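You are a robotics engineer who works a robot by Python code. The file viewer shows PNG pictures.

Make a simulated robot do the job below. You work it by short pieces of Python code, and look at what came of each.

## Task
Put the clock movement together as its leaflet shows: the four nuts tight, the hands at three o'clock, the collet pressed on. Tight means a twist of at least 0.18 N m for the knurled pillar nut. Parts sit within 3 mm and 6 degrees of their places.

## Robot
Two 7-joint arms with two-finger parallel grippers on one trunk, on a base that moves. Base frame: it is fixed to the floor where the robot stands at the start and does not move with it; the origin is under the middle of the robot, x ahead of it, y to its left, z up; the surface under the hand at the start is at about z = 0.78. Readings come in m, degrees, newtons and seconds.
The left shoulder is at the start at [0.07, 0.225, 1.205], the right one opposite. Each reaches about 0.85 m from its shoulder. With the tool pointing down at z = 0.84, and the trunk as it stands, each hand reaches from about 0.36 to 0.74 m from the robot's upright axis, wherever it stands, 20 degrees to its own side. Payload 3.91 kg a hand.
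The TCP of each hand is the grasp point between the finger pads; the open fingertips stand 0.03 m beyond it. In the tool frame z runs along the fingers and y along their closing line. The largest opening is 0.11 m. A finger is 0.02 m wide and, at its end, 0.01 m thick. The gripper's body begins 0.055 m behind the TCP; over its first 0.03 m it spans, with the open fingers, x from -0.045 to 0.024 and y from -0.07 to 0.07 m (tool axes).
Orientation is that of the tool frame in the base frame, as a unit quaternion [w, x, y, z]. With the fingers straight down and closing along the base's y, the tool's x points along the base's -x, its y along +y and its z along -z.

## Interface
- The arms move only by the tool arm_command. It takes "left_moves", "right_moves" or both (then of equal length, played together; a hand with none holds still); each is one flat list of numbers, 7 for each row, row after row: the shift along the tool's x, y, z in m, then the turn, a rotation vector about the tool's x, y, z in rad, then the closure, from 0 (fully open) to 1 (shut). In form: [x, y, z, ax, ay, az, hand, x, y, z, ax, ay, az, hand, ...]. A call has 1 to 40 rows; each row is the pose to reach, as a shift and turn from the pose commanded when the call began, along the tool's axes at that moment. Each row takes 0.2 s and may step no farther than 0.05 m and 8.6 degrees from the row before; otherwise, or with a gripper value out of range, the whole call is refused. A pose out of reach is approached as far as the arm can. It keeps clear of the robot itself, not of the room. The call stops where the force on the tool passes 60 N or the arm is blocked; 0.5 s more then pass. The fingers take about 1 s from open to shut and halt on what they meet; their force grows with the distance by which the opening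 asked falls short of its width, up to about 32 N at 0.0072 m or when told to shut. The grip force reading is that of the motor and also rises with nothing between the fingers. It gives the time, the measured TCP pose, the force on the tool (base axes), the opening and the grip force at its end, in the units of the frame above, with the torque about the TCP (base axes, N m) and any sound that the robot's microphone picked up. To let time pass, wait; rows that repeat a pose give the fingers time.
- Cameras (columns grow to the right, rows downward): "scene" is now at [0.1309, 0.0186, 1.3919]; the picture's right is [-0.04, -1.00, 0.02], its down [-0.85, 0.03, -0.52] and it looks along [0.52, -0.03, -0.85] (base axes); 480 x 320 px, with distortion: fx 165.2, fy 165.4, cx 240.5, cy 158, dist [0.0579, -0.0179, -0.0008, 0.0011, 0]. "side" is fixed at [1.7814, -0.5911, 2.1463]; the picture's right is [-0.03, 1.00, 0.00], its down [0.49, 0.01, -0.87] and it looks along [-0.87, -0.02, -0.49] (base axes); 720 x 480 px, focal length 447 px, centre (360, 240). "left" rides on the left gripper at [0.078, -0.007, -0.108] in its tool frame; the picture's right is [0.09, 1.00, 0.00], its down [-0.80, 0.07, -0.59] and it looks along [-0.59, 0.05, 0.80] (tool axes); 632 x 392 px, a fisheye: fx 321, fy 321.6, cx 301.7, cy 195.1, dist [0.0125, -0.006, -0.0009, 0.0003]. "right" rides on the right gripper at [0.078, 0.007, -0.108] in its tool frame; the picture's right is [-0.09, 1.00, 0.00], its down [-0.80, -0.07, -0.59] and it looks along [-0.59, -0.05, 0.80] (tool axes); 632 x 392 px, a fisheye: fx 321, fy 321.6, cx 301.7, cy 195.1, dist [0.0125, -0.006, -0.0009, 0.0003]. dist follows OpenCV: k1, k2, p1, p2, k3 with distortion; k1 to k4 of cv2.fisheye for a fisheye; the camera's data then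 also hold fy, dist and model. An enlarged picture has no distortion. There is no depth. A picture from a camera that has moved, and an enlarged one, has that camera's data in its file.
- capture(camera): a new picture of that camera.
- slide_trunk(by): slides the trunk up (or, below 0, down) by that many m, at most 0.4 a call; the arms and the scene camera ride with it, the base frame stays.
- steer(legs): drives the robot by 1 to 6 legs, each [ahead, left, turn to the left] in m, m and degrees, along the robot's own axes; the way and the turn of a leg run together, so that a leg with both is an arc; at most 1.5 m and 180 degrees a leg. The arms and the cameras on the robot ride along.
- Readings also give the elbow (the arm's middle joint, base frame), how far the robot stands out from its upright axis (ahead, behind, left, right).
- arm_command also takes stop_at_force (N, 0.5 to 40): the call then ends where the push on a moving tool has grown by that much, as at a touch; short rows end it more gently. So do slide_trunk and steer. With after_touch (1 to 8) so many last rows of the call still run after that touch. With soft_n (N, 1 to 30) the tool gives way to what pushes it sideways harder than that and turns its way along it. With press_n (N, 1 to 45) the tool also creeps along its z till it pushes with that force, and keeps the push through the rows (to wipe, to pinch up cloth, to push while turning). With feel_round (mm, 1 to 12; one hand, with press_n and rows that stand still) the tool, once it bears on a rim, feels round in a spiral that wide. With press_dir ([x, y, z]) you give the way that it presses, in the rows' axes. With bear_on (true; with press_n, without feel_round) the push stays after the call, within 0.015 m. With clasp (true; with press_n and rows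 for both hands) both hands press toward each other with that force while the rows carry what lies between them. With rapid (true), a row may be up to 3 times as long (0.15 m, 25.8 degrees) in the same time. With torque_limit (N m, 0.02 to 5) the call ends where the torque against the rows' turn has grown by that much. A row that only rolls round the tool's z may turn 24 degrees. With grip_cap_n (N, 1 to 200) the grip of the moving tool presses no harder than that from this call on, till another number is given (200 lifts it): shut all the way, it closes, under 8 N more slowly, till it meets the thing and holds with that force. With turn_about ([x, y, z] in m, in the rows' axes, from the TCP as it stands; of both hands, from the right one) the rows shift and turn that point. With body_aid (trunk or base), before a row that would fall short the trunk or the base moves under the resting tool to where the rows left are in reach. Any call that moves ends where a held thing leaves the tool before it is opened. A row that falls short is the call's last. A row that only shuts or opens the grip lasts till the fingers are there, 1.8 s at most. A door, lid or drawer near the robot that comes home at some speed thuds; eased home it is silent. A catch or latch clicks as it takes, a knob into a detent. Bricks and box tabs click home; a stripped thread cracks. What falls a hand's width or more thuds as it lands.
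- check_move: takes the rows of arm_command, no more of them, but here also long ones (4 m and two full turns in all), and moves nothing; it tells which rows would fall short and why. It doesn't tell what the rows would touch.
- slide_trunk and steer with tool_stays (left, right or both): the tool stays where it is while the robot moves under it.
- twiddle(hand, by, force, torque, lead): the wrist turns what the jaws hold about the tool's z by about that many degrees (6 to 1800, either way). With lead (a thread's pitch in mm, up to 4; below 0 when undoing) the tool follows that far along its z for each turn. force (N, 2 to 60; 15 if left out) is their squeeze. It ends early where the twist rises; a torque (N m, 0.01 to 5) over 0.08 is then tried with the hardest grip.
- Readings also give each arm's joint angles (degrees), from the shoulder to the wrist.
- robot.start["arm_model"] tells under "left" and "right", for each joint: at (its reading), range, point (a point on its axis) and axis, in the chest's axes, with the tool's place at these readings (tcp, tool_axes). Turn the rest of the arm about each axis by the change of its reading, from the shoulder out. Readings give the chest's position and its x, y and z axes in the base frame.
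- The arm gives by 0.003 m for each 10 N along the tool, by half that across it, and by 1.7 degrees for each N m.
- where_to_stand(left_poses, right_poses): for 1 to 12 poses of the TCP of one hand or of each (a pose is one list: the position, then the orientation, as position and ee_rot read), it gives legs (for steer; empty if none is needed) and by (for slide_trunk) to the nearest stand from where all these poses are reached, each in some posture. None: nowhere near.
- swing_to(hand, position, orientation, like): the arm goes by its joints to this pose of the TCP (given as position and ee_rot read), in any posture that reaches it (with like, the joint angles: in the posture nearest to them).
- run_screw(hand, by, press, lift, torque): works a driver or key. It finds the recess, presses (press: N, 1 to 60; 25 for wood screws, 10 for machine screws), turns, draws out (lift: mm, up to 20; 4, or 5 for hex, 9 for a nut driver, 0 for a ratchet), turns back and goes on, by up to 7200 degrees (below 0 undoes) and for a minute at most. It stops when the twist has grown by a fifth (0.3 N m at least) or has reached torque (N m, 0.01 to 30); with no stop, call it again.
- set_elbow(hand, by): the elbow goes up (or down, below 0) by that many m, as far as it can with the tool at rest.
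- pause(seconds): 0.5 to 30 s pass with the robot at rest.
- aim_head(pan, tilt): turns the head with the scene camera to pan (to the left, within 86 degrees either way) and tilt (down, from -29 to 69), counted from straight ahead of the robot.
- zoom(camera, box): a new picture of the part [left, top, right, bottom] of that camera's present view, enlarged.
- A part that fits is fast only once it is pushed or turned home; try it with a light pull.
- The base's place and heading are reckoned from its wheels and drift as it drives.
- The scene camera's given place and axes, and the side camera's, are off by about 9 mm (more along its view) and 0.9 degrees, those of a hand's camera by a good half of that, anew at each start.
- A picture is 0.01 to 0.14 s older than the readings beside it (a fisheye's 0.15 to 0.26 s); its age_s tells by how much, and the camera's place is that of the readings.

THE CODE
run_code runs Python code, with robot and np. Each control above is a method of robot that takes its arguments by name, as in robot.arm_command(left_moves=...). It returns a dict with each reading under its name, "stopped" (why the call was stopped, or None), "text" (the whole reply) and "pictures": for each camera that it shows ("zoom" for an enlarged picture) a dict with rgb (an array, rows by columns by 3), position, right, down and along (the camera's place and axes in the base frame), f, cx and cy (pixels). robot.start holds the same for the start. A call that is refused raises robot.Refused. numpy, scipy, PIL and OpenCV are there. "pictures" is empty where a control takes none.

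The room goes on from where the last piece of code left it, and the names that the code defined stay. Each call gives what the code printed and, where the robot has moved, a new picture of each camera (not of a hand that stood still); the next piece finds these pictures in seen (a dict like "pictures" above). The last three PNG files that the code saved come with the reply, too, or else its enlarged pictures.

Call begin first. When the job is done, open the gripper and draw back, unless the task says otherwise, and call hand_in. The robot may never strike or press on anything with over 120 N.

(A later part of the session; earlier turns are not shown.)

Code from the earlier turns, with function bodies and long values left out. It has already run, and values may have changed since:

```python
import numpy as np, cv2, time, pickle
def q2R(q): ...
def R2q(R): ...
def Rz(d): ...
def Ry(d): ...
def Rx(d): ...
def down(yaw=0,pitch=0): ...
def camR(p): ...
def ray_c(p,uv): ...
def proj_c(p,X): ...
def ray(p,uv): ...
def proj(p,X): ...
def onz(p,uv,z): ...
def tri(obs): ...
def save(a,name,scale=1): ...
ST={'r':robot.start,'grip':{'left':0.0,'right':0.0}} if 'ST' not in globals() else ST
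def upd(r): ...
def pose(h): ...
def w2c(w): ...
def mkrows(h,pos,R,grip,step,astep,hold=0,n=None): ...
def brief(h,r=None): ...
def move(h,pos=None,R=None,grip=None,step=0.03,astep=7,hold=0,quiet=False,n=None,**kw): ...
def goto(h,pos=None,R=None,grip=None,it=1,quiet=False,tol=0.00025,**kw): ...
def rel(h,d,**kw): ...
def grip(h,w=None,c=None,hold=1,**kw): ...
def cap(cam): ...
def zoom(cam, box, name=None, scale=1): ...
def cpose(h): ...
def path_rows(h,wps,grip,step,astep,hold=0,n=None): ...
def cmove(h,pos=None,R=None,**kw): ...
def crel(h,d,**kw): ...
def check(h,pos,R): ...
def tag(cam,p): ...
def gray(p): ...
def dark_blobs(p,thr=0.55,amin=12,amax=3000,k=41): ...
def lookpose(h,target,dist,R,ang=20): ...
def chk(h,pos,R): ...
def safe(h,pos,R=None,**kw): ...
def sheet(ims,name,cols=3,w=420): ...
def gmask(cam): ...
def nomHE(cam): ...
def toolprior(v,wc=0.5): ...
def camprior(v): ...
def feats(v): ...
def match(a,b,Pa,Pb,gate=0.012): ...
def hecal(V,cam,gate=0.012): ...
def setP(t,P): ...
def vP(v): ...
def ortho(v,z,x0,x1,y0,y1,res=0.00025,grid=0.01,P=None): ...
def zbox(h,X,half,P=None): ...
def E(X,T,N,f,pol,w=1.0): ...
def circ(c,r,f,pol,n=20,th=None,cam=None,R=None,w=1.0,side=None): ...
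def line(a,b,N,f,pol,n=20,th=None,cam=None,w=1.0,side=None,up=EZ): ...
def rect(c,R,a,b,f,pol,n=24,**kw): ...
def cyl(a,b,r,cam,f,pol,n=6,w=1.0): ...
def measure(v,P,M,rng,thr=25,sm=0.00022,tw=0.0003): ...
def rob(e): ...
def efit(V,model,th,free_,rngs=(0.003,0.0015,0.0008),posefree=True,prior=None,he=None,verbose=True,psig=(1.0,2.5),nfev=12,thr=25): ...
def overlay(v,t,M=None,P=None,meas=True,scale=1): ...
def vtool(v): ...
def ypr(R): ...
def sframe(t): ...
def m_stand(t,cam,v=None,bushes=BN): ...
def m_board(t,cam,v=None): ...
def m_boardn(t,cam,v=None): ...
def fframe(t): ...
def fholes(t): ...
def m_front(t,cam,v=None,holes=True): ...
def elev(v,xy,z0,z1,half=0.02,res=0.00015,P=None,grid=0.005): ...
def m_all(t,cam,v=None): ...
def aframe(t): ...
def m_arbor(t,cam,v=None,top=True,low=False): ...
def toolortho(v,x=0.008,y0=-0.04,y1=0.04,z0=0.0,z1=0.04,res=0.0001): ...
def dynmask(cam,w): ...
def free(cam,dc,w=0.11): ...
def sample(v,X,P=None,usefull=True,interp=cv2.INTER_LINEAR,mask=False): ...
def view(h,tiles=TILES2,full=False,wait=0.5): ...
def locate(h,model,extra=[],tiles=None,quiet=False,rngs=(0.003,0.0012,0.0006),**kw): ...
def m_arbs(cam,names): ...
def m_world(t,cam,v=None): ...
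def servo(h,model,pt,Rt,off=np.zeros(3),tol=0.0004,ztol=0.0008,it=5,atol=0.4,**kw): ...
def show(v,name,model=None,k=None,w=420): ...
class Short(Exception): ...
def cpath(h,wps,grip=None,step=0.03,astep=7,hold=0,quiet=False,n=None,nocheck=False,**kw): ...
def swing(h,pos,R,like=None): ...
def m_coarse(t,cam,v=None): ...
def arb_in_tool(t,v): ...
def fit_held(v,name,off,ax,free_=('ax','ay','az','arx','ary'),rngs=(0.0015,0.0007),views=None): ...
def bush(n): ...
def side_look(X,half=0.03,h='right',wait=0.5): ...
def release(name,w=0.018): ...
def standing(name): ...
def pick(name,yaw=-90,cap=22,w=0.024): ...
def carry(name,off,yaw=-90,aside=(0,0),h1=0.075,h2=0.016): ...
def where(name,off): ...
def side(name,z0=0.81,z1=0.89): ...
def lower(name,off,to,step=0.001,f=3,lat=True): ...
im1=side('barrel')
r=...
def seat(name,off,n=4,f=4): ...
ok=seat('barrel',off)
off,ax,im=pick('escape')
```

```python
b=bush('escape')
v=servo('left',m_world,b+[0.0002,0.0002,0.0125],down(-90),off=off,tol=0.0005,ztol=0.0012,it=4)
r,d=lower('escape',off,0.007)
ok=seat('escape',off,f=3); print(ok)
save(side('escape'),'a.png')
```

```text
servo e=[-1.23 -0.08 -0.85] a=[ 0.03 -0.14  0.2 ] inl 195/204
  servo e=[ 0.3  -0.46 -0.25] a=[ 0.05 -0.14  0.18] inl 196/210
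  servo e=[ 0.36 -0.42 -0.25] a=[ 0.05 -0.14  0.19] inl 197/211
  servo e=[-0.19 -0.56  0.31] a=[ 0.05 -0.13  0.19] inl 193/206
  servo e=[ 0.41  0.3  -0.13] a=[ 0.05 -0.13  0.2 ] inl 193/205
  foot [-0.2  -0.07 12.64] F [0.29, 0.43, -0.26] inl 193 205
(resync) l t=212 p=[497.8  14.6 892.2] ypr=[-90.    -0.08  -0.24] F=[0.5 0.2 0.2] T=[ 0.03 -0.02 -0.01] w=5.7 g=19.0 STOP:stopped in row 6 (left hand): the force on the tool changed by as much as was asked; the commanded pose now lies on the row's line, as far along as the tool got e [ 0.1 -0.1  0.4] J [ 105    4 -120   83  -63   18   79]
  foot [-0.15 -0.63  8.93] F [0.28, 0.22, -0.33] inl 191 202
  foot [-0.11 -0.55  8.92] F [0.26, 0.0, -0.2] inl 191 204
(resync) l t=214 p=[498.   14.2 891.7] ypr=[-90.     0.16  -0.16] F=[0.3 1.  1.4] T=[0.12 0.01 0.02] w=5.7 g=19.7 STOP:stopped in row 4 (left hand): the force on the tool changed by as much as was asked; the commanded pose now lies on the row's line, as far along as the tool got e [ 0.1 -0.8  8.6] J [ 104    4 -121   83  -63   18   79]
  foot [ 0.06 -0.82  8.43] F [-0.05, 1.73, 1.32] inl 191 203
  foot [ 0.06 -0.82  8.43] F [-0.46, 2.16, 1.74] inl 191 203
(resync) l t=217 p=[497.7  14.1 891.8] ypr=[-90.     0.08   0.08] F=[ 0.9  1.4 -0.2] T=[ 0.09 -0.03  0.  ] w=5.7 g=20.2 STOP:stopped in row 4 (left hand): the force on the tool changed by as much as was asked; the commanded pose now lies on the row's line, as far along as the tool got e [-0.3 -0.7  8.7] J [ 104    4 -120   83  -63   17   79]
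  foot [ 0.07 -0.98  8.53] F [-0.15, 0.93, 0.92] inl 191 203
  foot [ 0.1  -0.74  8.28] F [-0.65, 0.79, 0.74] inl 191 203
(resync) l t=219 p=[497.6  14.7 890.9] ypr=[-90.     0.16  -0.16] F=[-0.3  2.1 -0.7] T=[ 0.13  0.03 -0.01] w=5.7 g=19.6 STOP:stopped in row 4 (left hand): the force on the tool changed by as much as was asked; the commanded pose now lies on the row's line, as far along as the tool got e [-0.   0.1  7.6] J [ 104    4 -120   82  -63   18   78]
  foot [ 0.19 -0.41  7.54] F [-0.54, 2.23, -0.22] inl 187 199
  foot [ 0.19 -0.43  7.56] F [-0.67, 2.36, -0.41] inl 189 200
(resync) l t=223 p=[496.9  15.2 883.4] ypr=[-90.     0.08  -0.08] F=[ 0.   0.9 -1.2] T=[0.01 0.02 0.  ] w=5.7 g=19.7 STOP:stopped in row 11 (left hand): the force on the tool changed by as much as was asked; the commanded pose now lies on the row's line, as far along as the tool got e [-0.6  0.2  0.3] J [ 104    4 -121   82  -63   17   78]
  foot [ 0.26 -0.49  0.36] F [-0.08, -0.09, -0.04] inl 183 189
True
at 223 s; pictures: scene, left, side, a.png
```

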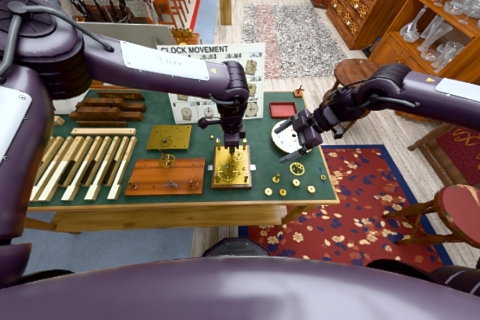

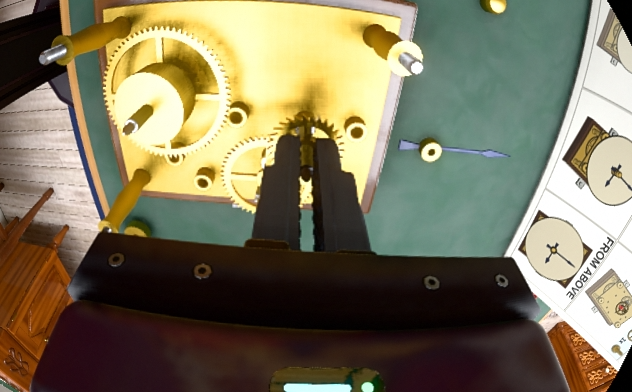

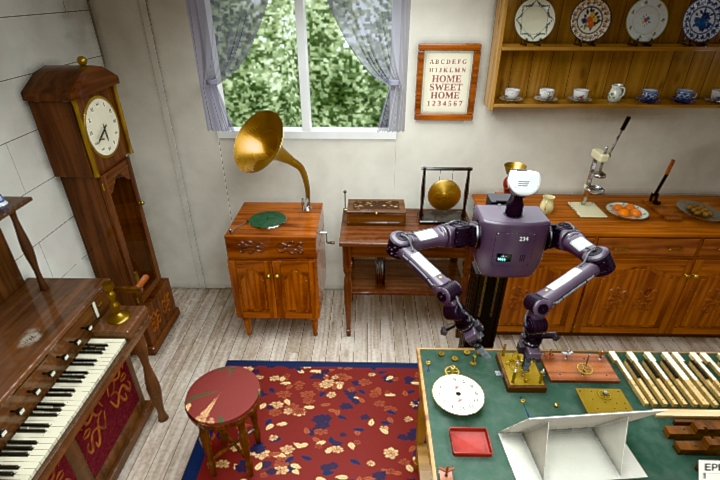

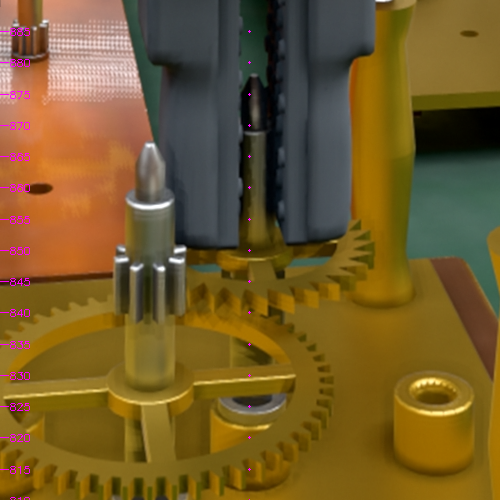

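```python
release('escape'); ims=standing('escape')
off,ax,im=pick('copper')
v=carry('copper',off,aside=(0.0,-0.0005),h2=0.0135)
sheet([ims[0],im,side('copper')],'a.png',3,420)
```

```text
l t=224 p=[498.   14.9 883.7] ypr=[-90.     0.    -0.16] F=[-0.6 -0.5 -0.4] T=[0.   0.03 0.02] w=18.0 g=0.1
l t=226 p=[497.4  13.9 912.4] ypr=[-90.    -0.16  -0.16] F=[-0.1 -0.3  0. ] T=[-0.05  0.01  0.02] w=18.0 g=0.0 e [ 0.5 -1.3 -2. ] J [ 106    5 -119   84  -65   19   78]
escape foot [ 0.04 -0.07  0.53] top [ 0.2  -0.23 50.53] [(38, 40), (38, 44)]
l t=231 p=[378.5 160.7 882.2] ypr=[-90.    -0.16  -0.32] F=[0.3 0.  0.6] T=[ 0.02 -0.02  0.  ] w=24.1 g=0.1 e [ 1.2 -1.3 -1.7] J [ 108   37 -124  122  -64    1   80]
  servo e=[-0.95  1.04  0.8 ] a=[ 0.15 -0.21  0.2 ] inl 148/150
l t=233 p=[378.1 162.6 847.5] ypr=[-90.    -0.16  -0.32] F=[-0.3 -0.1  0.3] T=[-0.02  0.    0.02] w=24.1 g=0.1 e [ 1.3  0.1 -1.8] J [ 101   37 -124  119  -63   -4   78]
  servo e=[ 0.12 -1.23  0.52] a=[ 0.19 -0.19  0.19] inl 95/95
  servo e=[-0.02 -0.28 -0.7 ] a=[ 0.19 -0.17  0.17] inl 95/97
l t=237 p=[377.4 161.9 848.8] ypr=[-90.    -0.24  -0.08] F=[-1.2 -0.6  0.6] T=[-0.03  0.    0.02] w=5.8 g=19.2
  vis p=[377.48 162.29 849.47] ypr=[-90.18  -0.16   0.05] inl 91/91 sd=[0.22 0.25 0.18] vs cmd [ 0.5  1.  -0.4]
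off [-0.1161 -0.2046 54.5591] [-0.0081  0.0012 -1.    ]
l t=238 p=[377.4 159.7 863.3] ypr=[-90.    -0.24  -0.08] F=[-1.1  0.1 -1.2] T=[0.01 0.02 0.02] w=5.8 g=19.5 e [ 0.4 -1.6 -1.5] J [ 103   38 -122  120  -65   -3   79]
l t=239 p=[376.9 160.5 888. ] ypr=[-90.16  -0.08  -0.08] F=[ 0.1 -0.1 -0.3] T=[ 0.    0.01 -0.03] w=5.8 g=19.1 e [-0.1 -0.8 -1.8] J [ 106   39 -120  122  -67    0   80]
ax=378.10(0.23) ay=161.14(0.31) az=834.04(0.49) arx=0.36(0.64) ary=0.17(0.65) | inl ['14/15'] med 0.008
held [-0.0088 -0.0254 54.5736] [-0.0075  0.004  -1.    ]
l t=244 p=[416.1 -11.  950.6] ypr=[-90.16  -0.08  -0.08] F=[ 0.4  0.4 -0.2] T=[ 0.    0.02 -0.01] w=5.8 g=19.4 e [-0.1 -0.2 -3.5] J [ 112    6 -112  100  -68   18   93]
  servo e=[0.73 0.22 0.96] a=[ 0.14 -0.02  0.21] inl 188/197
l t=249 p=[417.8 -11.4 891.6] ypr=[-90.    -0.08  -0.08] F=[-0.2  0.1 -1.5] T=[ 0.02 -0.02  0.  ] w=5.8 g=20.3 e [ 1.2 -0.7 -1.5] J [ 105    4 -116   98  -64   11   92]
  servo e=[ 0.24  0.76 -0.15] a=[0.09 0.02 0.16] inl 128/134
  servo e=[ 0.22  0.73 -0.21] a=[0.09 0.02 0.16] inl 127/135
  servo e=[-0.31 -0.48  0.25] a=[0.08 0.02 0.15] inl 128/137
  servo e=[-0.3  -0.45  0.21] a=[0.09 0.01 0.16] inl 130/137
  servo e=[0.14 0.28 0.39] a=[0.08 0.   0.17] inl 128/137
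at 253 s; pictures: scene, left, side, a.png
```

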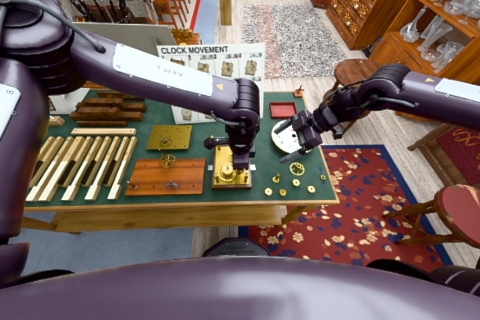

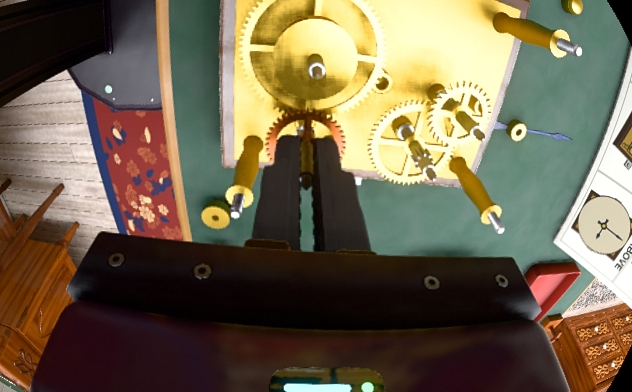

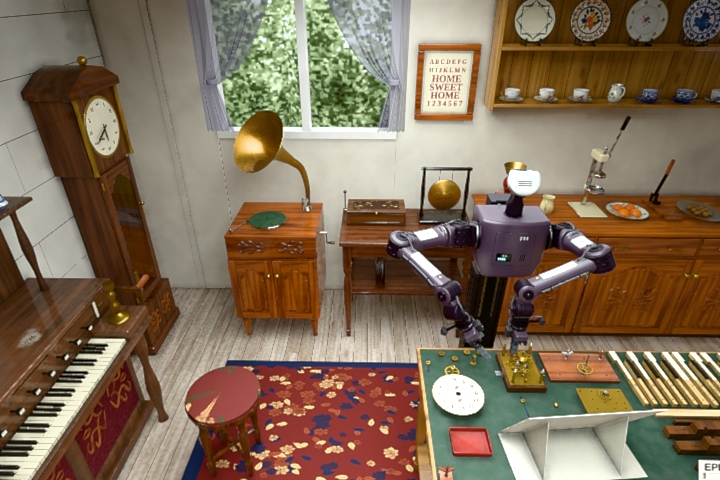

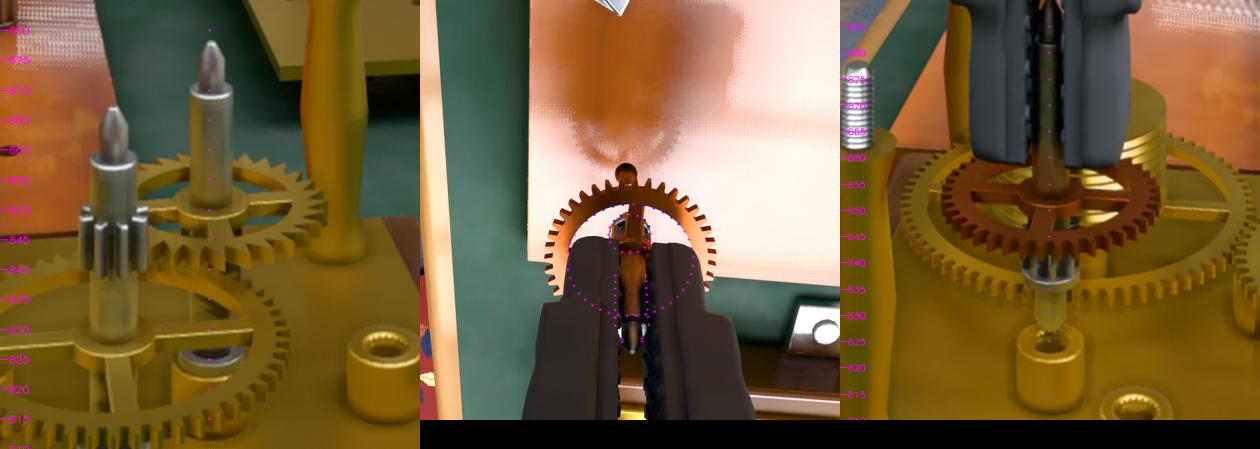

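```python
r,d=lower('copper',off,0.007,f=4)
ok=seat('copper',off,f=4); print(ok)
sheet([side('copper'),side('barrel')],'a.png',2,420)
```

```text
foot [ 0.25 -0.68 13.47] F [0.23, -0.36, -0.63] inl 133 138
  foot [-0.01  0.23  6.21] F [-0.83, 1.54, 0.34] inl 128 141
  foot [0.01 0.19 6.22] F [-0.99, 1.54, -0.18] inl 130 142
(resync) l t=259 p=[416.3  -9.6 879.7] ypr=[-90.    -0.24  -0.08] F=[ 0.4 -0.5 -0.8] T=[-0.01 -0.02 -0.01] w=5.8 g=19.7 STOP:stopped in row 10 (left hand): the force on the tool changed by as much as was asked; the commanded pose now lies on the row's line, as far along as the tool got e [-0.   0.2  0.4] J [ 103    4 -117   97  -63   10   92]
  foot [-0.08  0.6   0.69] F [-0.08, -0.37, -0.5] inl 109 116
True
at 260 s; pictures: scene, left, side, a.png
```

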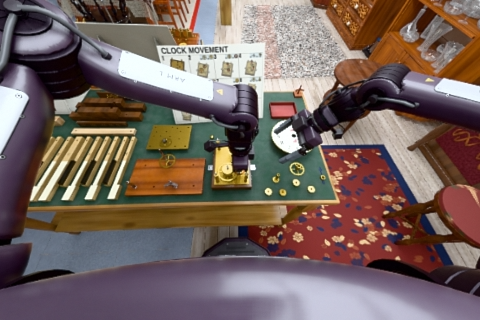

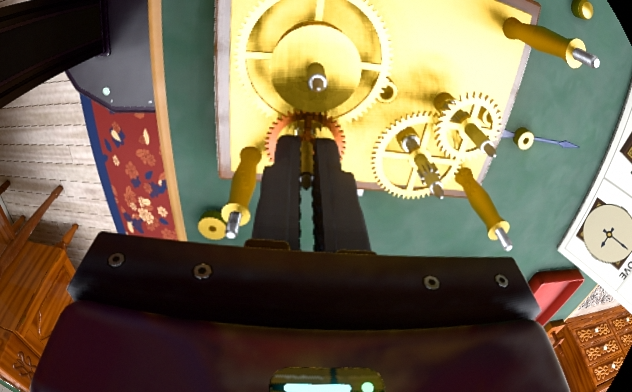

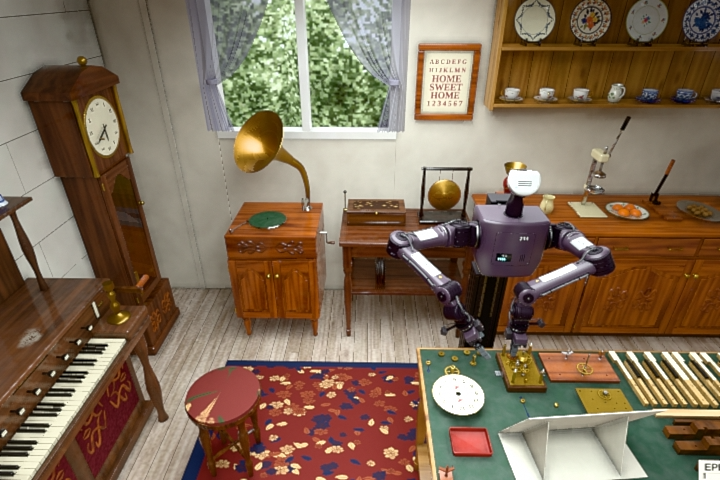

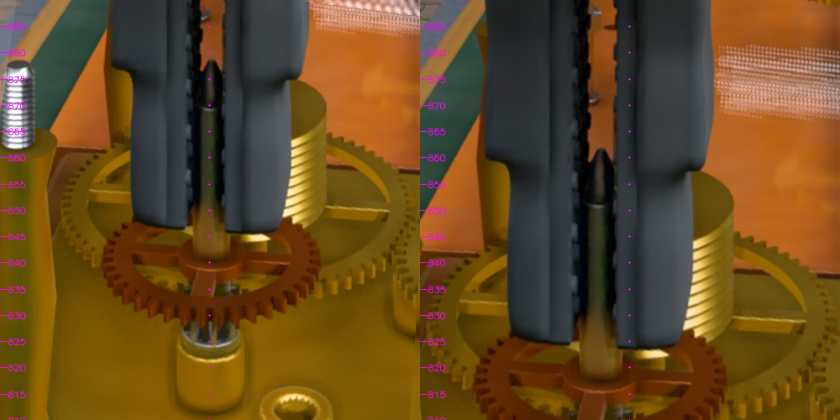

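```python
release('copper',0.016); ims=standing('copper')
off,ax,im=pick('anchor')
off[1]=0
v=carry('anchor',off,aside=(0.0,0.0),h2=0.0135)
sheet([ims[0],im,side('anchor')],'a.png',3,420)
```

```text
l t=260 p=[417.6 -10.8 878.7] ypr=[-90.    -0.32  -0.16] F=[-0.1 -0.2  0.3] T=[0.01 0.01 0.01] w=15.6 g=0.2
l t=262 p=[415.8 -11.1 908.2] ypr=[-90.    -0.32   0.  ] F=[ 0.8 -0.4  0. ] T=[0.   0.01 0.03] w=15.6 g=0.1 e [-0.5 -1.5 -2.5] J [ 106    6 -114   99  -66   12   92]
copper foot [ 0.06 -0.02  0.09] top [ 0.11  0.56 50.09] [(49, 56), (37, 43)]
l t=269 p=[379.  232.3 889.5] ypr=[-90.16  -0.    -0.16] F=[-0.1  0.7  0.6] T=[ 0.   -0.04 -0.01] w=24.3 g=0.1 e [ 1.6 -1.4 -1.4] J [ 113   51 -128  124  -66    0   68]
  servo e=[-1.45  0.53  1.67] a=[0.01 0.03 0.26] inl 154/157
  servo e=[0.08 0.5  0.36] a=[0.01 0.03 0.25] inl 153/158
l t=272 p=[377.2 234.5 854.6] ypr=[-90.16   0.     0.  ] F=[-0.5  0.   0.8] T=[-0.04  0.    0.  ] w=24.3 g=0.0 e [ 1.2  0.  -3.2] J [ 104   52 -125  122  -66   -5   66]
  servo e=[ 1.16 -0.79 -0.31] a=[0.02 0.07 0.23] inl 118/118
  servo e=[-0.23  0.23  0.03] a=[0.01 0.06 0.26] inl 116/117
l t=276 p=[378.3 233.4 855.9] ypr=[-90.16   0.16  -0.  ] F=[0.5 1.5 3.2] T=[ 0.1  -0.04  0.02] w=5.6 g=19.5
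  vis p=[377.5  233.4  856.24] ypr=[-90.32   0.16   0.01] inl 116/116 sd=[0.2  0.23 0.15] vs cmd [ 0.4 -0.3 -1.2]
off [ 0.1403 -0.1059 61.3331] [ 0.0063  0.0017 -1.    ]
l t=278 p=[377.4 231.6 869.5] ypr=[-90.     0.08  -0.08] F=[ 0.2 -0.3 -1.5] T=[ 0.   -0.01  0.  ] w=5.6 g=19.8 e [ 0.3 -2.1 -2.9] J [ 105   52 -124  122  -68   -4   67]
l t=279 p=[377.3 232.2 894.3] ypr=[-90.     0.08  -0.08] F=[-0.2 -0.4 -0.8] T=[0.01 0.   0.02] w=5.6 g=19.4 e [ 0.2 -1.5 -3.1] J [ 108   54 -121  125  -71   -1   68]
ax=376.53(0.18) ay=232.81(0.34) az=834.31(0.49) arx=-0.30(1.00) ary=0.33(0.98) | inl ['6/7'] med 0.065
held [-0.4242  0.1599 61.2694] [ 0.0061  0.0034 -1.    ]
l t=284 p=[526.2  14.3 958.8] ypr=[-90.16  -0.    -0.16] F=[ 0.7  0.3 -0.3] T=[ 0.01  0.01 -0.01] w=5.6 g=19.6 e [-0.1 -1.6 -2. ] J [ 111    3 -119   77  -68   26   74]
  servo e=[0.61 1.5  0.47] a=[ 0.08 -0.06  0.31] inl 178/182
  servo e=[-0.1   0.41  0.06] a=[ 0.12 -0.1  -0.19] inl 175/178
l t=290 p=[527.6  17.1 898.1] ypr=[-89.68  -0.08  -0.08] F=[ 0.4 -0.6 -0.9] T=[0.05 0.01 0.03] w=5.6 g=19.8 e [ 0.8 -0.4 -1.7] J [ 105    2 -122   76  -63   22   75]
  servo e=[ 0.19 -0.73 -0.72] a=[ 0.12 -0.13 -0.19] inl 142/152
  servo e=[-0.29  0.15 -0.18] a=[ 0.11 -0.1  -0.19] inl 143/153
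at 291 s; pictures: scene, left, side, a.png
```

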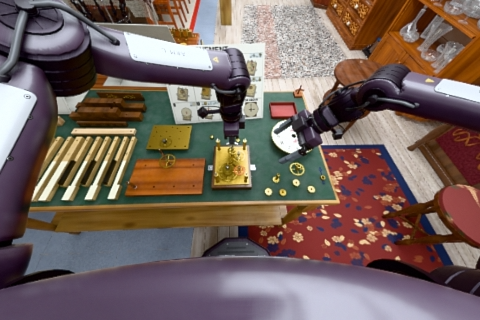

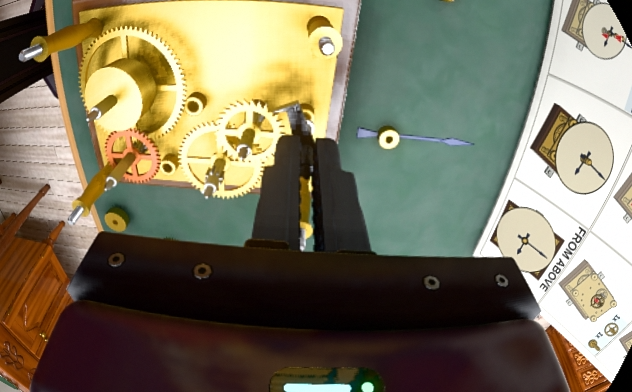

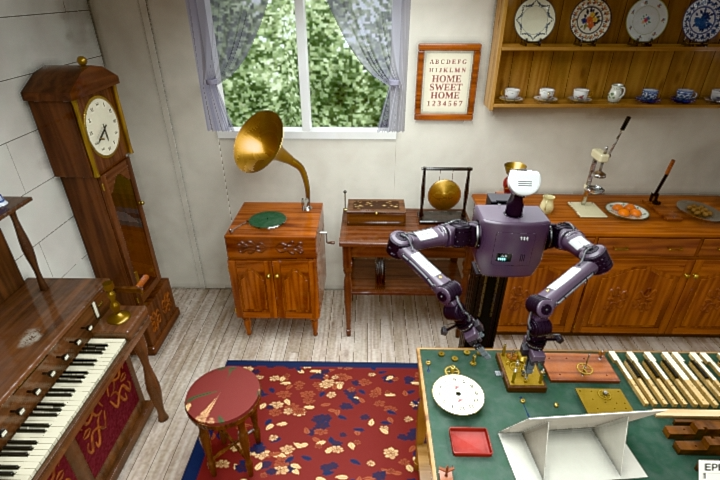

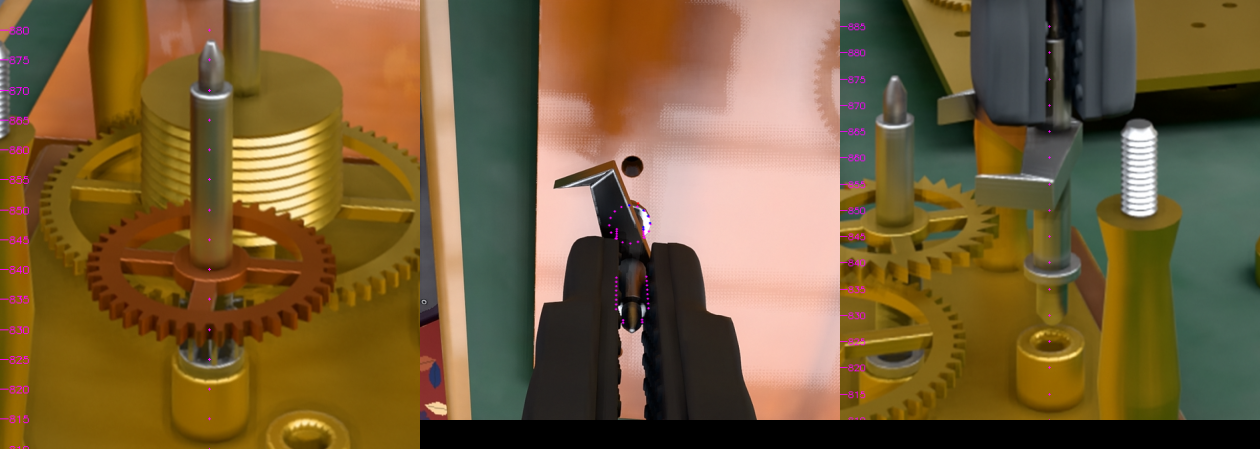

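```python
r,d=lower('anchor',off,0.007,f=4)
ok=seat('anchor',off,f=4); print(ok)
if ok:
    release('anchor',0.015); ims=standing('anchor'); 
    v=ST['vleft']; ims[1]=ortho(v,0.852,0.475,0.555,-0.025,0.055,0.00018)
    off,ax,im=pick('fly'); off[1]=0
    sheet(ims+[im],'a.png',3,420)
```

```text
foot [ 0.35 -0.12 13.76] F [-0.1, 0.33, -0.42] inl 146 155
  foot [ 0.33 -0.1   5.24] F [-1.37, -1.7, 0.19] inl 134 143
  foot [0.35 0.14 5.37] F [-1.86, -1.86, -1.3] inl 134 143
(resync) l t=298 p=[527.5  15.8 885.6] ypr=[-89.51  -0.16   0.16] F=[ 0.2 -0.8  0.9] T=[0.   0.04 0.02] w=5.7 g=19.4 STOP:stopped in row 9 (left hand): the force on the tool changed by as much as was asked; the commanded pose now lies on the row's line, as far along as the tool got e [ 1.  -1.  -0.2] J [ 103    2 -123   75  -62   20   74]
  foot [0.35 0.25 0.61] F [-1.57, -0.54, 0.98] inl 133 143
True
l t=299 p=[527.9  16.  885.1] ypr=[-89.76   0.08   0.08] F=[ 0.1 -0.1  0.3] T=[-0.01 -0.01 -0.05] w=14.9 g=0.1
l t=301 p=[527.6  16.  915.1] ypr=[-89.76  -0.08   0.08] F=[-0.3  0.2  0.7] T=[ 0.01  0.   -0.02] w=14.9 g=0.1 e [ 0.1  0.2 -1.5] J [ 106    3 -121   76  -65   22   74]
anchor foot [0.   0.01 0.  ] top [ 0.23 -0.35 50.  ] [(19, 19), (18, 19)]
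l t=307 p=[377.4 372.  886.6] ypr=[-90.32   0.08  -0.08] F=[ 0.2  0.  -0.2] T=[-0.01  0.01  0.01] w=24.2 g=0.0 e [-0.5  0.  -1.3] J [ 121   76 -135  118  -74   -1   39]
  servo e=[-0.03 -2.02  0.46] a=[-0.03  0.05  0.41] inl 171/182
  servo e=[-0.32  0.27 -0.22] a=[ 0.02  0.02 -0.08] inl 184/185
l t=311 p=[378.3 368.5 853.9] ypr=[-89.68   0.    -0.16] F=[ 0.   0.6 -0.7] T=[0.   0.02 0.  ] w=24.2 g=0.0 e [ 0.6 -1.6  0.6] J [ 110   76 -129  116  -71   -5   38]
  servo e=[ 0.47  1.61 -0.51] a=[ 0.02  0.04 -0.1 ] inl 121/125
  servo e=[-0.27 -0.11  0.35] a=[ 0.01  0.03 -0.08] inl 124/124
l t=315 p=[378.8 372.3 852.8] ypr=[-89.76  -0.24  -0.24] F=[-0.7  0.4 -1. ] T=[ 0.02  0.02 -0.02] w=6.3 g=19.1
  vis p=[378.21 372.11 852.81] ypr=[-90.03  -0.18  -0.09] inl 126/126 sd=[0.17 0.27 0.23] vs cmd [0.  0.4 0.1]
off [ 0.0452 -0.2367 57.9031] [-0.0006 -0.0021 -1.    ]
l t=316 p=[376.8 371.6 868.6] ypr=[-89.76  -0.24  -0.08] F=[ 0.2 -0.4 -0.2] T=[ 0.01  0.01 -0.01] w=6.3 g=19.1 e [-1.4 -0.1  0.8] J [ 112   77 -127  117  -74   -3   38]
l t=317 p=[378.7 371.8 891.6] ypr=[-89.76  -0.24  -0.08] F=[-0.6  0.7 -1.4] T=[ 0.01 -0.01  0.  ] w=6.3 g=19.4 e [ 0.5  0.1 -1.2] J [ 114   78 -125  118  -78   -1   39]
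ax=377.51(0.23) ay=372.93(0.32) az=835.08(0.49) arx=-0.26(1.00) ary=-0.02(1.00) | inl ['6/9'] med 0.143
held [ 0.2233 -0.1039 57.9351] [-0.0006 -0.0016 -1.    ]
at 318 s; pictures: scene, left, side, a.png
```

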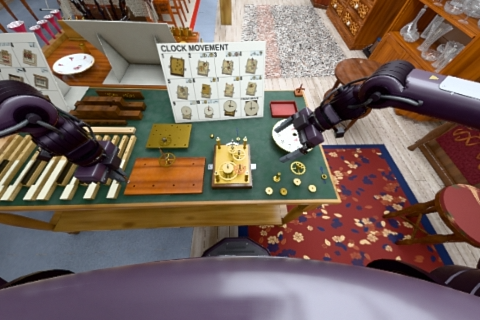

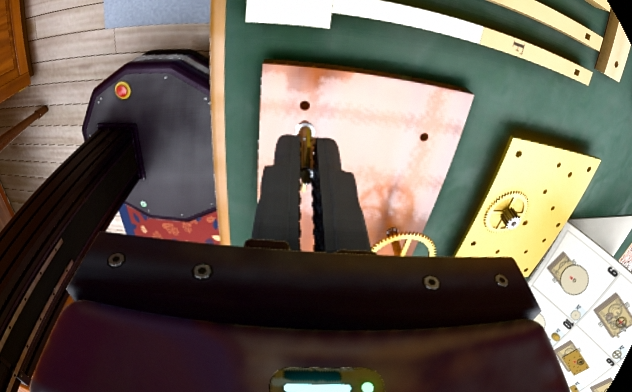

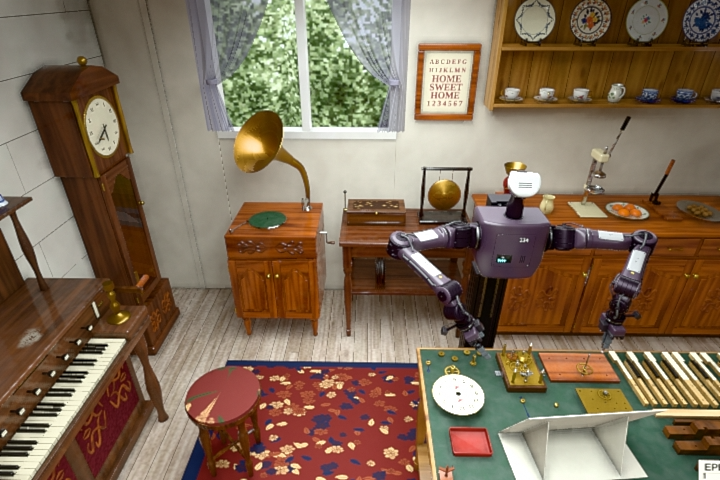

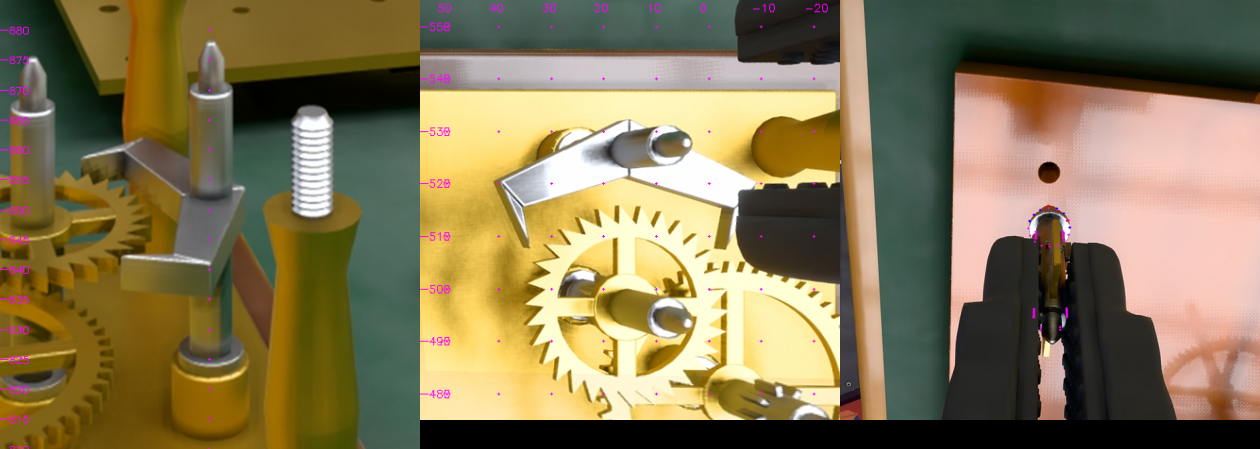

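```python
v=carry('fly',off,aside=(0.0012,-0.0012),h2=0.0128)
im1=side('fly')
b=bush('fly')
v=servo('left',m_world,b+[0.0001,-0.0001,0.012],down(-90),off=off,tol=0.0005,ztol=0.0012,it=4)
r,d=lower('fly',off,0.007,f=4)
ok=seat('fly',off,f=4); print(ok)
sheet([im1,side('fly')],'a.png',2,420)
```

```text
Traceback (most recent call last):
  File "code37", line 2, in <module>
    v=carry('fly',off,aside=(0.0012,-0.0012),h2=0.0128)
  File "code29", line 5, in carry
    cpath('left',[([p0[0],p0[1],top[2]],None),(top,Rt)],quiet=True)
    ~~~~~^^^^^^^^^^^^^^^^^^^^^^^^^^^^^^^^^^^^^^^^^^^^^^^^^^^^^^^^^^
Short: left hand would fall short: row 4 (row 4: joint 3, 5 at its end (1 is at the shoulder); short by 0.022 m and 0.0 degrees; another posture of the arm reaches the last pose; with body_aid the robot looks for a place from which the rows are in reach)
at 318 s; pictures: scene, side
```

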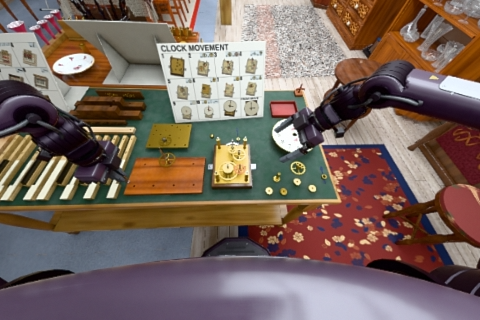

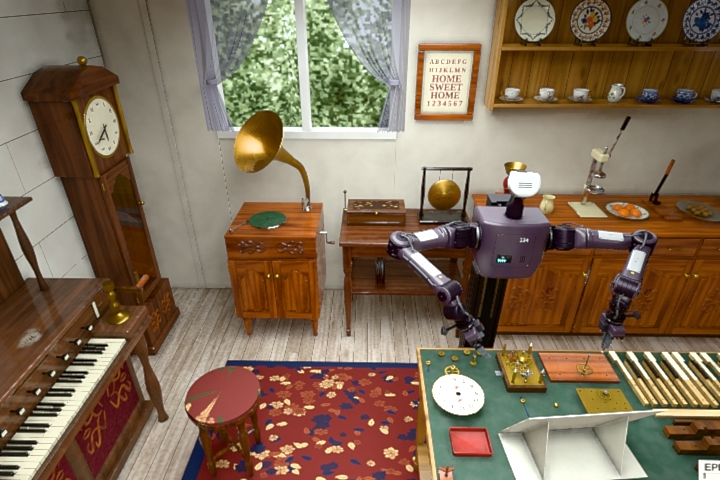

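```python
cpath('left',[([0.385,0.35,0.94],None),([0.40,0.20,0.98],None)])
v=carry('fly',off,aside=(0.0012,-0.0012),h2=0.0128)
im1=side('fly')
b=bush('fly')
v=servo('left',m_world,b+[0.0001,-0.0001,0.012],down(-90),off=off,tol=0.0005,ztol=0.0012,it=4)
r,d=lower('fly',off,0.007,f=4)
ok=seat('fly',off,f=4); print(ok)
sheet([im1,side('fly')],'a.png',2,420)
```

```text
l t=320 p=[399.  201.2 979.7] ypr=[-89.76  -0.16  -0.16] F=[ 0.6 -0.1 -0.5] T=[ 0.01  0.06 -0.06] w=6.3 g=19.0 e [-1.   1.2 -0.3] J [ 124   46 -121  124  -74   16   74]
l t=325 p=[435.8 -30.5 957.1] ypr=[-89.76  -0.24  -0.24] F=[ 0.7  0.4 -0.6] T=[ 0.04 -0.01  0.01] w=6.3 g=18.9 e [ 0.7 -0.7 -0.4] J [ 112    2 -112   94  -68   21   91]
  servo e=[ 0.46  0.52 -0.54] a=[ 0.25 -0.19 -0.04] inl 129/132
l t=330 p=[434.8 -28.3 895. ] ypr=[-89.76  -0.24  -0.24] F=[ 0.1 -0.3  0.3] T=[-0.01  0.    0.02] w=6.3 g=19.0 e [-0.5  1.3 -0. ] J [ 105    1 -116   91  -64   14   90]
  servo e=[ 1.02 -0.84  0.05] a=[ 0.25 -0.17 -0.03] inl 114/123
  servo e=[0.25 0.59 0.34] a=[-0.12  0.25 -0.02] inl 114/120
  servo e=[-0.   -0.43 -0.29] a=[-0.08 -0.21  0.44] inl 106/116
  servo e=[-0.43 -0.52  0.15] a=[ 0.01  0.2  -0.04] inl 113/121
  servo e=[ 0.04  0.15 -0.48] a=[ 0.    0.22 -0.05] inl 108/121
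  servo e=[-1.05  1.26 -1.26] a=[ 0.    0.21 -0.05] inl 110/120
  servo e=[ 0.61 -0.02  0.16] a=[ 0.    0.2  -0.05] inl 112/124
  servo e=[ 0.17 -0.18  0.58] a=[ 0.    0.2  -0.04] inl 112/125
  foot [-0.03  0.09 11.45] F [-0.11, -0.17, -0.32] inl 110 125
  foot [0.2  0.19 8.09] F [-1.2, 1.43, 2.1] inl 112 123
  foot [0.23 0.21 8.07] F [-1.2, 1.15, 1.78] inl 114 123
(resync) l t=342 p=[433.9 -29.8 881.4] ypr=[-89.68   0.16   0.  ] F=[-1.6  2.1  1.1] T=[0.14 0.11 0.  ] w=6.3 g=19.3 STOP:stopped in row 12 (left hand): the force on the tool changed by as much as was asked; the commanded pose now lies on the row's line, as far along as the tool got e [-1.4 -0.1  1. ] J [ 104    0 -118   90  -63   14   90]
  foot [0.17 0.14 0.51] F [-1.53, 2.45, 1.05] inl 109 118
True
at 343 s; pictures: scene, left, side, a.png
```

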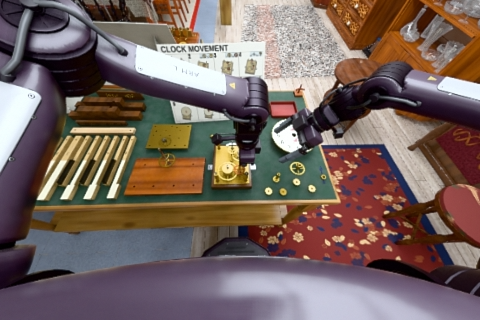

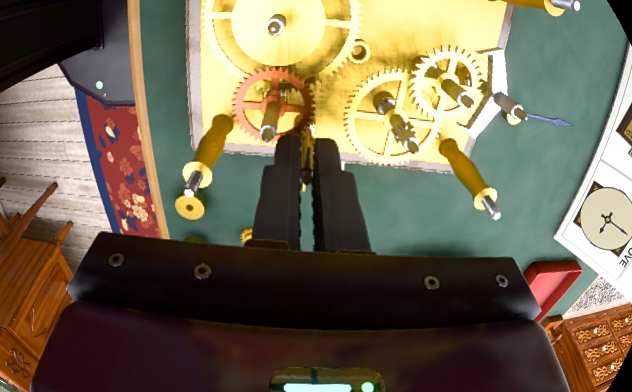

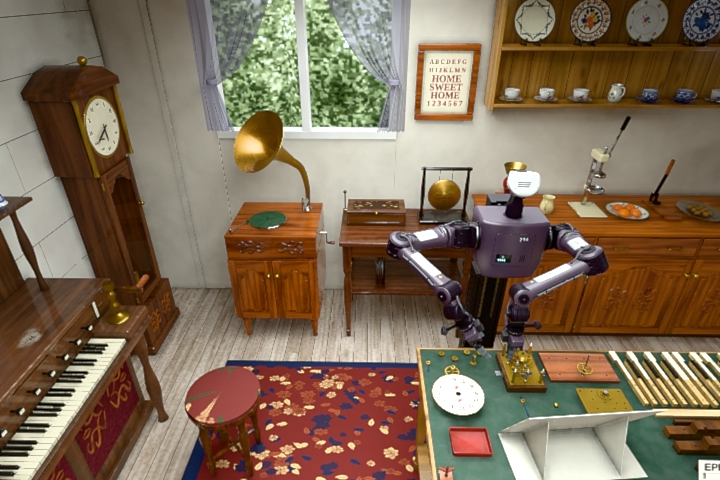

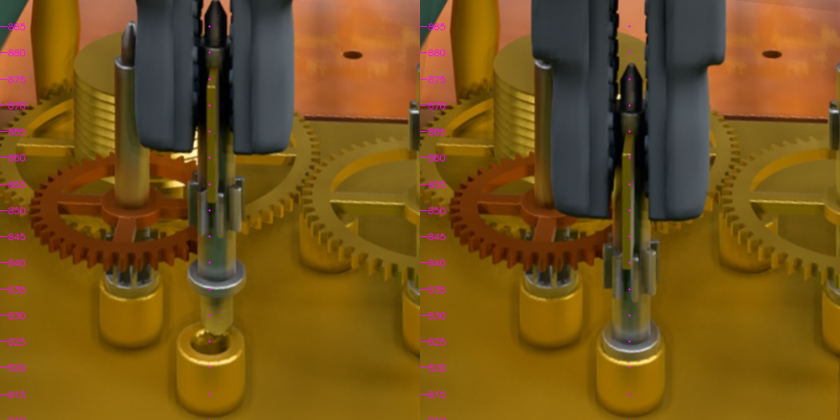

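```python
release('fly',0.014); ims=standing('fly')
off,ax,im=pick('center')
def carry(name,off,yaw=-90,aside=(0,0),h1=0.075,h2=0.016,zc=0.915):
    b=bush(name); Rt=down(yaw); p0=cpose('left')[0]; A=np.array([aside[0],aside[1],0])
    top=b+A-Rt@off; top[2]=zc+off[2]
    cpath('left',[([p0[0],p0[1],top[2]],None),(top,Rt)],quiet=True)
    cmove('left',b+A+[0,0,h1]-Rt@off,step=0.012)
    v=servo('left',m_world,b+A+[0,0,h1],Rt,off=off,tol=0.001,ztol=0.003,it=3)
    if v is None: raise Exception('fit')
    r=crel('left',np.array([0,0,h2-h1])+0.5*v['e'],step=0.003,stop_at_force=3)
    if r.get('stopped'): raise Exception('touch')
    v=servo('left',m_world,b+A+[0,0,h2],Rt,off=off,tol=0.0005,ztol=0.0012,it=5)
    if v is None: raise Exception('fit')
    return v
v=carry('center',off,aside=(-0.0006,0.0008),h2=0.023)
sheet([ims[0],im,side('center')],'a.png',3,420)
```

```text
l t=344 p=[435.1 -29.7 882. ] ypr=[-89.68   0.08   0.08] F=[0.9 0.  0.5] T=[ 0.02  0.05 -0.02] w=13.9 g=0.1
l t=346 p=[435.6 -29.8 911.6] ypr=[-89.84   0.08   0.08] F=[ 0.5  0.6 -0.2] T=[0.01 0.   0.02] w=13.9 g=0.1 e [ 1.7  0.  -0.8] J [ 107    1 -115   92  -66   16   91]
fly foot [-0.   -0.08 -0.  ] top [ 0.43 -2.42 49.94] [(19, 20), (20, 20)]
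l t=351 p=[469.6 263.8 949.8] ypr=[-89.84   0.08  -0.08] F=[-0.1 -0.2 -0.1] T=[ 0.01  0.03 -0.03] w=24.2 g=0.1 e [ 2.1  0.2 -0.1] J [ 121   47 -128  107  -70   14   56]
  servo e=[-2.4  -1.79 -0.35] a=[-0.1   0.05 -0.08] inl 272/274
  servo e=[0.12 0.83 0.41] a=[-0.1   0.05 -0.05] inl 254/272
l t=355 p=[467.7 261.8 898.9] ypr=[-89.84   0.08  -0.08] F=[-0.3 -0.6  0.3] T=[ 0.    0.04 -0.03] w=24.2 g=0.0 e [ 2.5 -0.4 -0.9] J [ 113   47 -128  106  -67    9   56]
  servo e=[0.19 1.52 0.24] a=[-0.12  0.04 -0.06] inl 254/254
  servo e=[ 0.4  -0.6  -0.26] a=[-0.1   0.05 -0.06] inl 250/253
  servo e=[ 0.41 -0.57 -0.22] a=[-0.1   0.04 -0.06] inl 248/254
  servo e=[-0.42  0.04  0.61] a=[-0.11  0.04 -0.06] inl 254/254
l t=362 p=[467.8 263.6 898.7] ypr=[-89.84   0.08  -0.08] F=[0.6 1.7 0.4] T=[ 0.12 -0.08 -0.01] w=5.2 g=20.1
  vis p=[467.   263.62 899.96] ypr=[-90.     0.04  -0.02] inl 237/254 sd=[0.13 0.17 0.08] vs cmd [1.  0.8 0.3]
off [ -0.0769   0.5624 105.0479] [ 0.0021 -0.0008 -1.    ]
l t=363 p=[467.  262.1 913.4] ypr=[-89.84  -0.08  -0.41] F=[ 0.3 -0.6 -0.5] T=[0.02 0.03 0.02] w=5.2 g=19.4 e [ 1.  -0.7 -1.2] J [ 114   47 -127  106  -69   10   56]
l t=364 p=[467.9 263.3 939.3] ypr=[-89.84  -0.08  -0.41] F=[-0.5 -0.6 -0.9] T=[-0.04  0.01 -0.02] w=5.2 g=19.9 e [ 1.9  0.5 -0.3] J [ 117   48 -125  107  -72   13   56]
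ax=467.02(0.13) ay=262.41(0.29) az=834.78(0.41) arx=0.12(0.37) ary=0.35(0.22) | inl ['49/61'] med 0.044
held [ -0.0644  -0.0107 105.0281] [-0.0042  0.0025 -1.    ]
l t=368 p=[ 457.8   18.2 1003. ] ypr=[-89.84  -0.08  -0.41] F=[ 0.5 -0.1 -0.7] T=[ 0.02  0.   -0.03] w=5.2 g=19.5 e [ 1.4 -1.3 -1.6] J [ 119   10 -113   96  -70   26   85]
  servo e=[0.01 0.66 0.39] a=[ 0.12 -0.25 -0.02] inl 163/170
l t=373 p=[457.7  19.3 952.6] ypr=[-89.84  -0.16  -0.32] F=[0.6 0.2 0. ] T=[-0.01  0.04 -0.02] w=5.2 g=19.8 e [ 1.3 -0.5 -0.2] J [ 114    9 -116   96  -66   21   86]
  servo e=[-0.01  0.05 -0.31] a=[ 0.14 -0.21 -0.03] inl 160/168
at 374 s; pictures: scene, left, side, a.png
```

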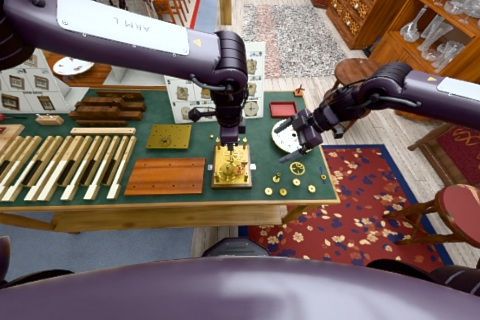

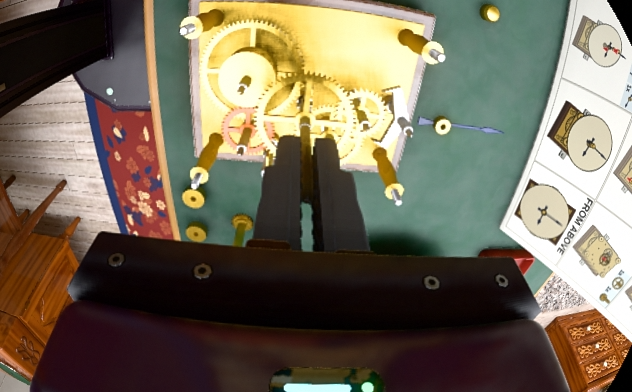

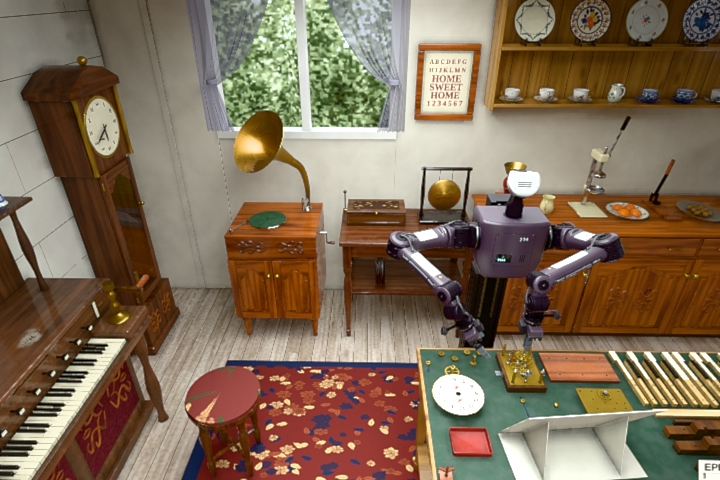

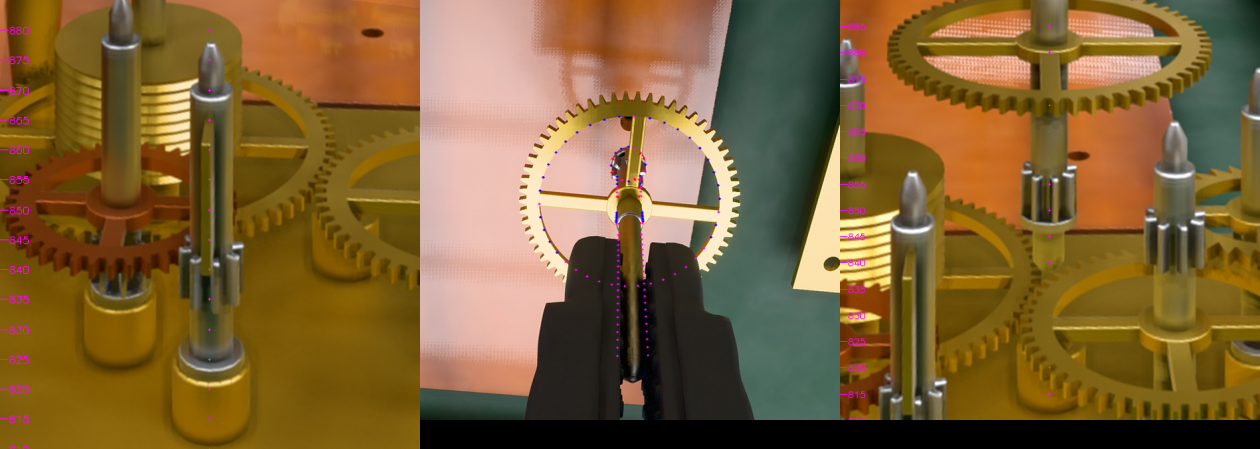

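```python
b=bush('center')
r=crel('left',[0,0,-0.0105],step=0.001,stop_at_force=2.5)
v=servo('left',m_world,b+[-0.0001,0.0001,0.0125],down(-90),off=off,tol=0.0005,ztol=0.0012,it=4)
r,d=lower('center',off,0.007,f=3)
ok=seat('center',off,f=3.5); print(ok)
sheet([side('center'),side('third')],'a.png',2,420)
```

```text
l t=376 p=[458.   18.9 941.2] ypr=[-89.84  -0.16  -0.32] F=[ 0.1  0.  -0.3] T=[-0.01  0.    0.01] w=5.2 g=19.9 e [ 1.6 -0.9 -1.1] J [ 112    9 -117   96  -66   20   86]
  servo e=[ 0.48 -0.33 -0.48] a=[ 0.16 -0.21 -0.01] inl 155/161
  servo e=[-0.1  -0.59  0.18] a=[ 0.16 -0.21 -0.02] inl 156/161
  servo e=[-0.13 -0.03  0.5 ] a=[ 0.16 -0.2  -0.02] inl 153/161
  foot [-0.04  0.13 12.  ] F [-0.02, 0.23, -0.61] inl 154 162
  foot [0.14 0.25 7.38] F [-0.57, 0.46, -0.42] inl 152 159
  foot [0.16 0.27 7.43] F [-0.01, -0.32, -0.8] inl 153 159
(resync) l t=385 p=[458.3  18.9 929.9] ypr=[-89.76  -0.24  -0.08] F=[ 0.4  0.2 -1.2] T=[-0.02 -0.05 -0.01] w=5.2 g=20.0 STOP:stopped in row 11 (left hand): the force on the tool changed by as much as was asked; the commanded pose now lies on the row's line, as far along as the tool got e [1.6 0.2 1.6] J [ 111    9 -117   96  -65   18   86]
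  foot [-0.13  0.35  0.66] F [0.33, -0.36, -0.4] inl 156 163
True
at 386 s; pictures: scene, left, side, a.png
```

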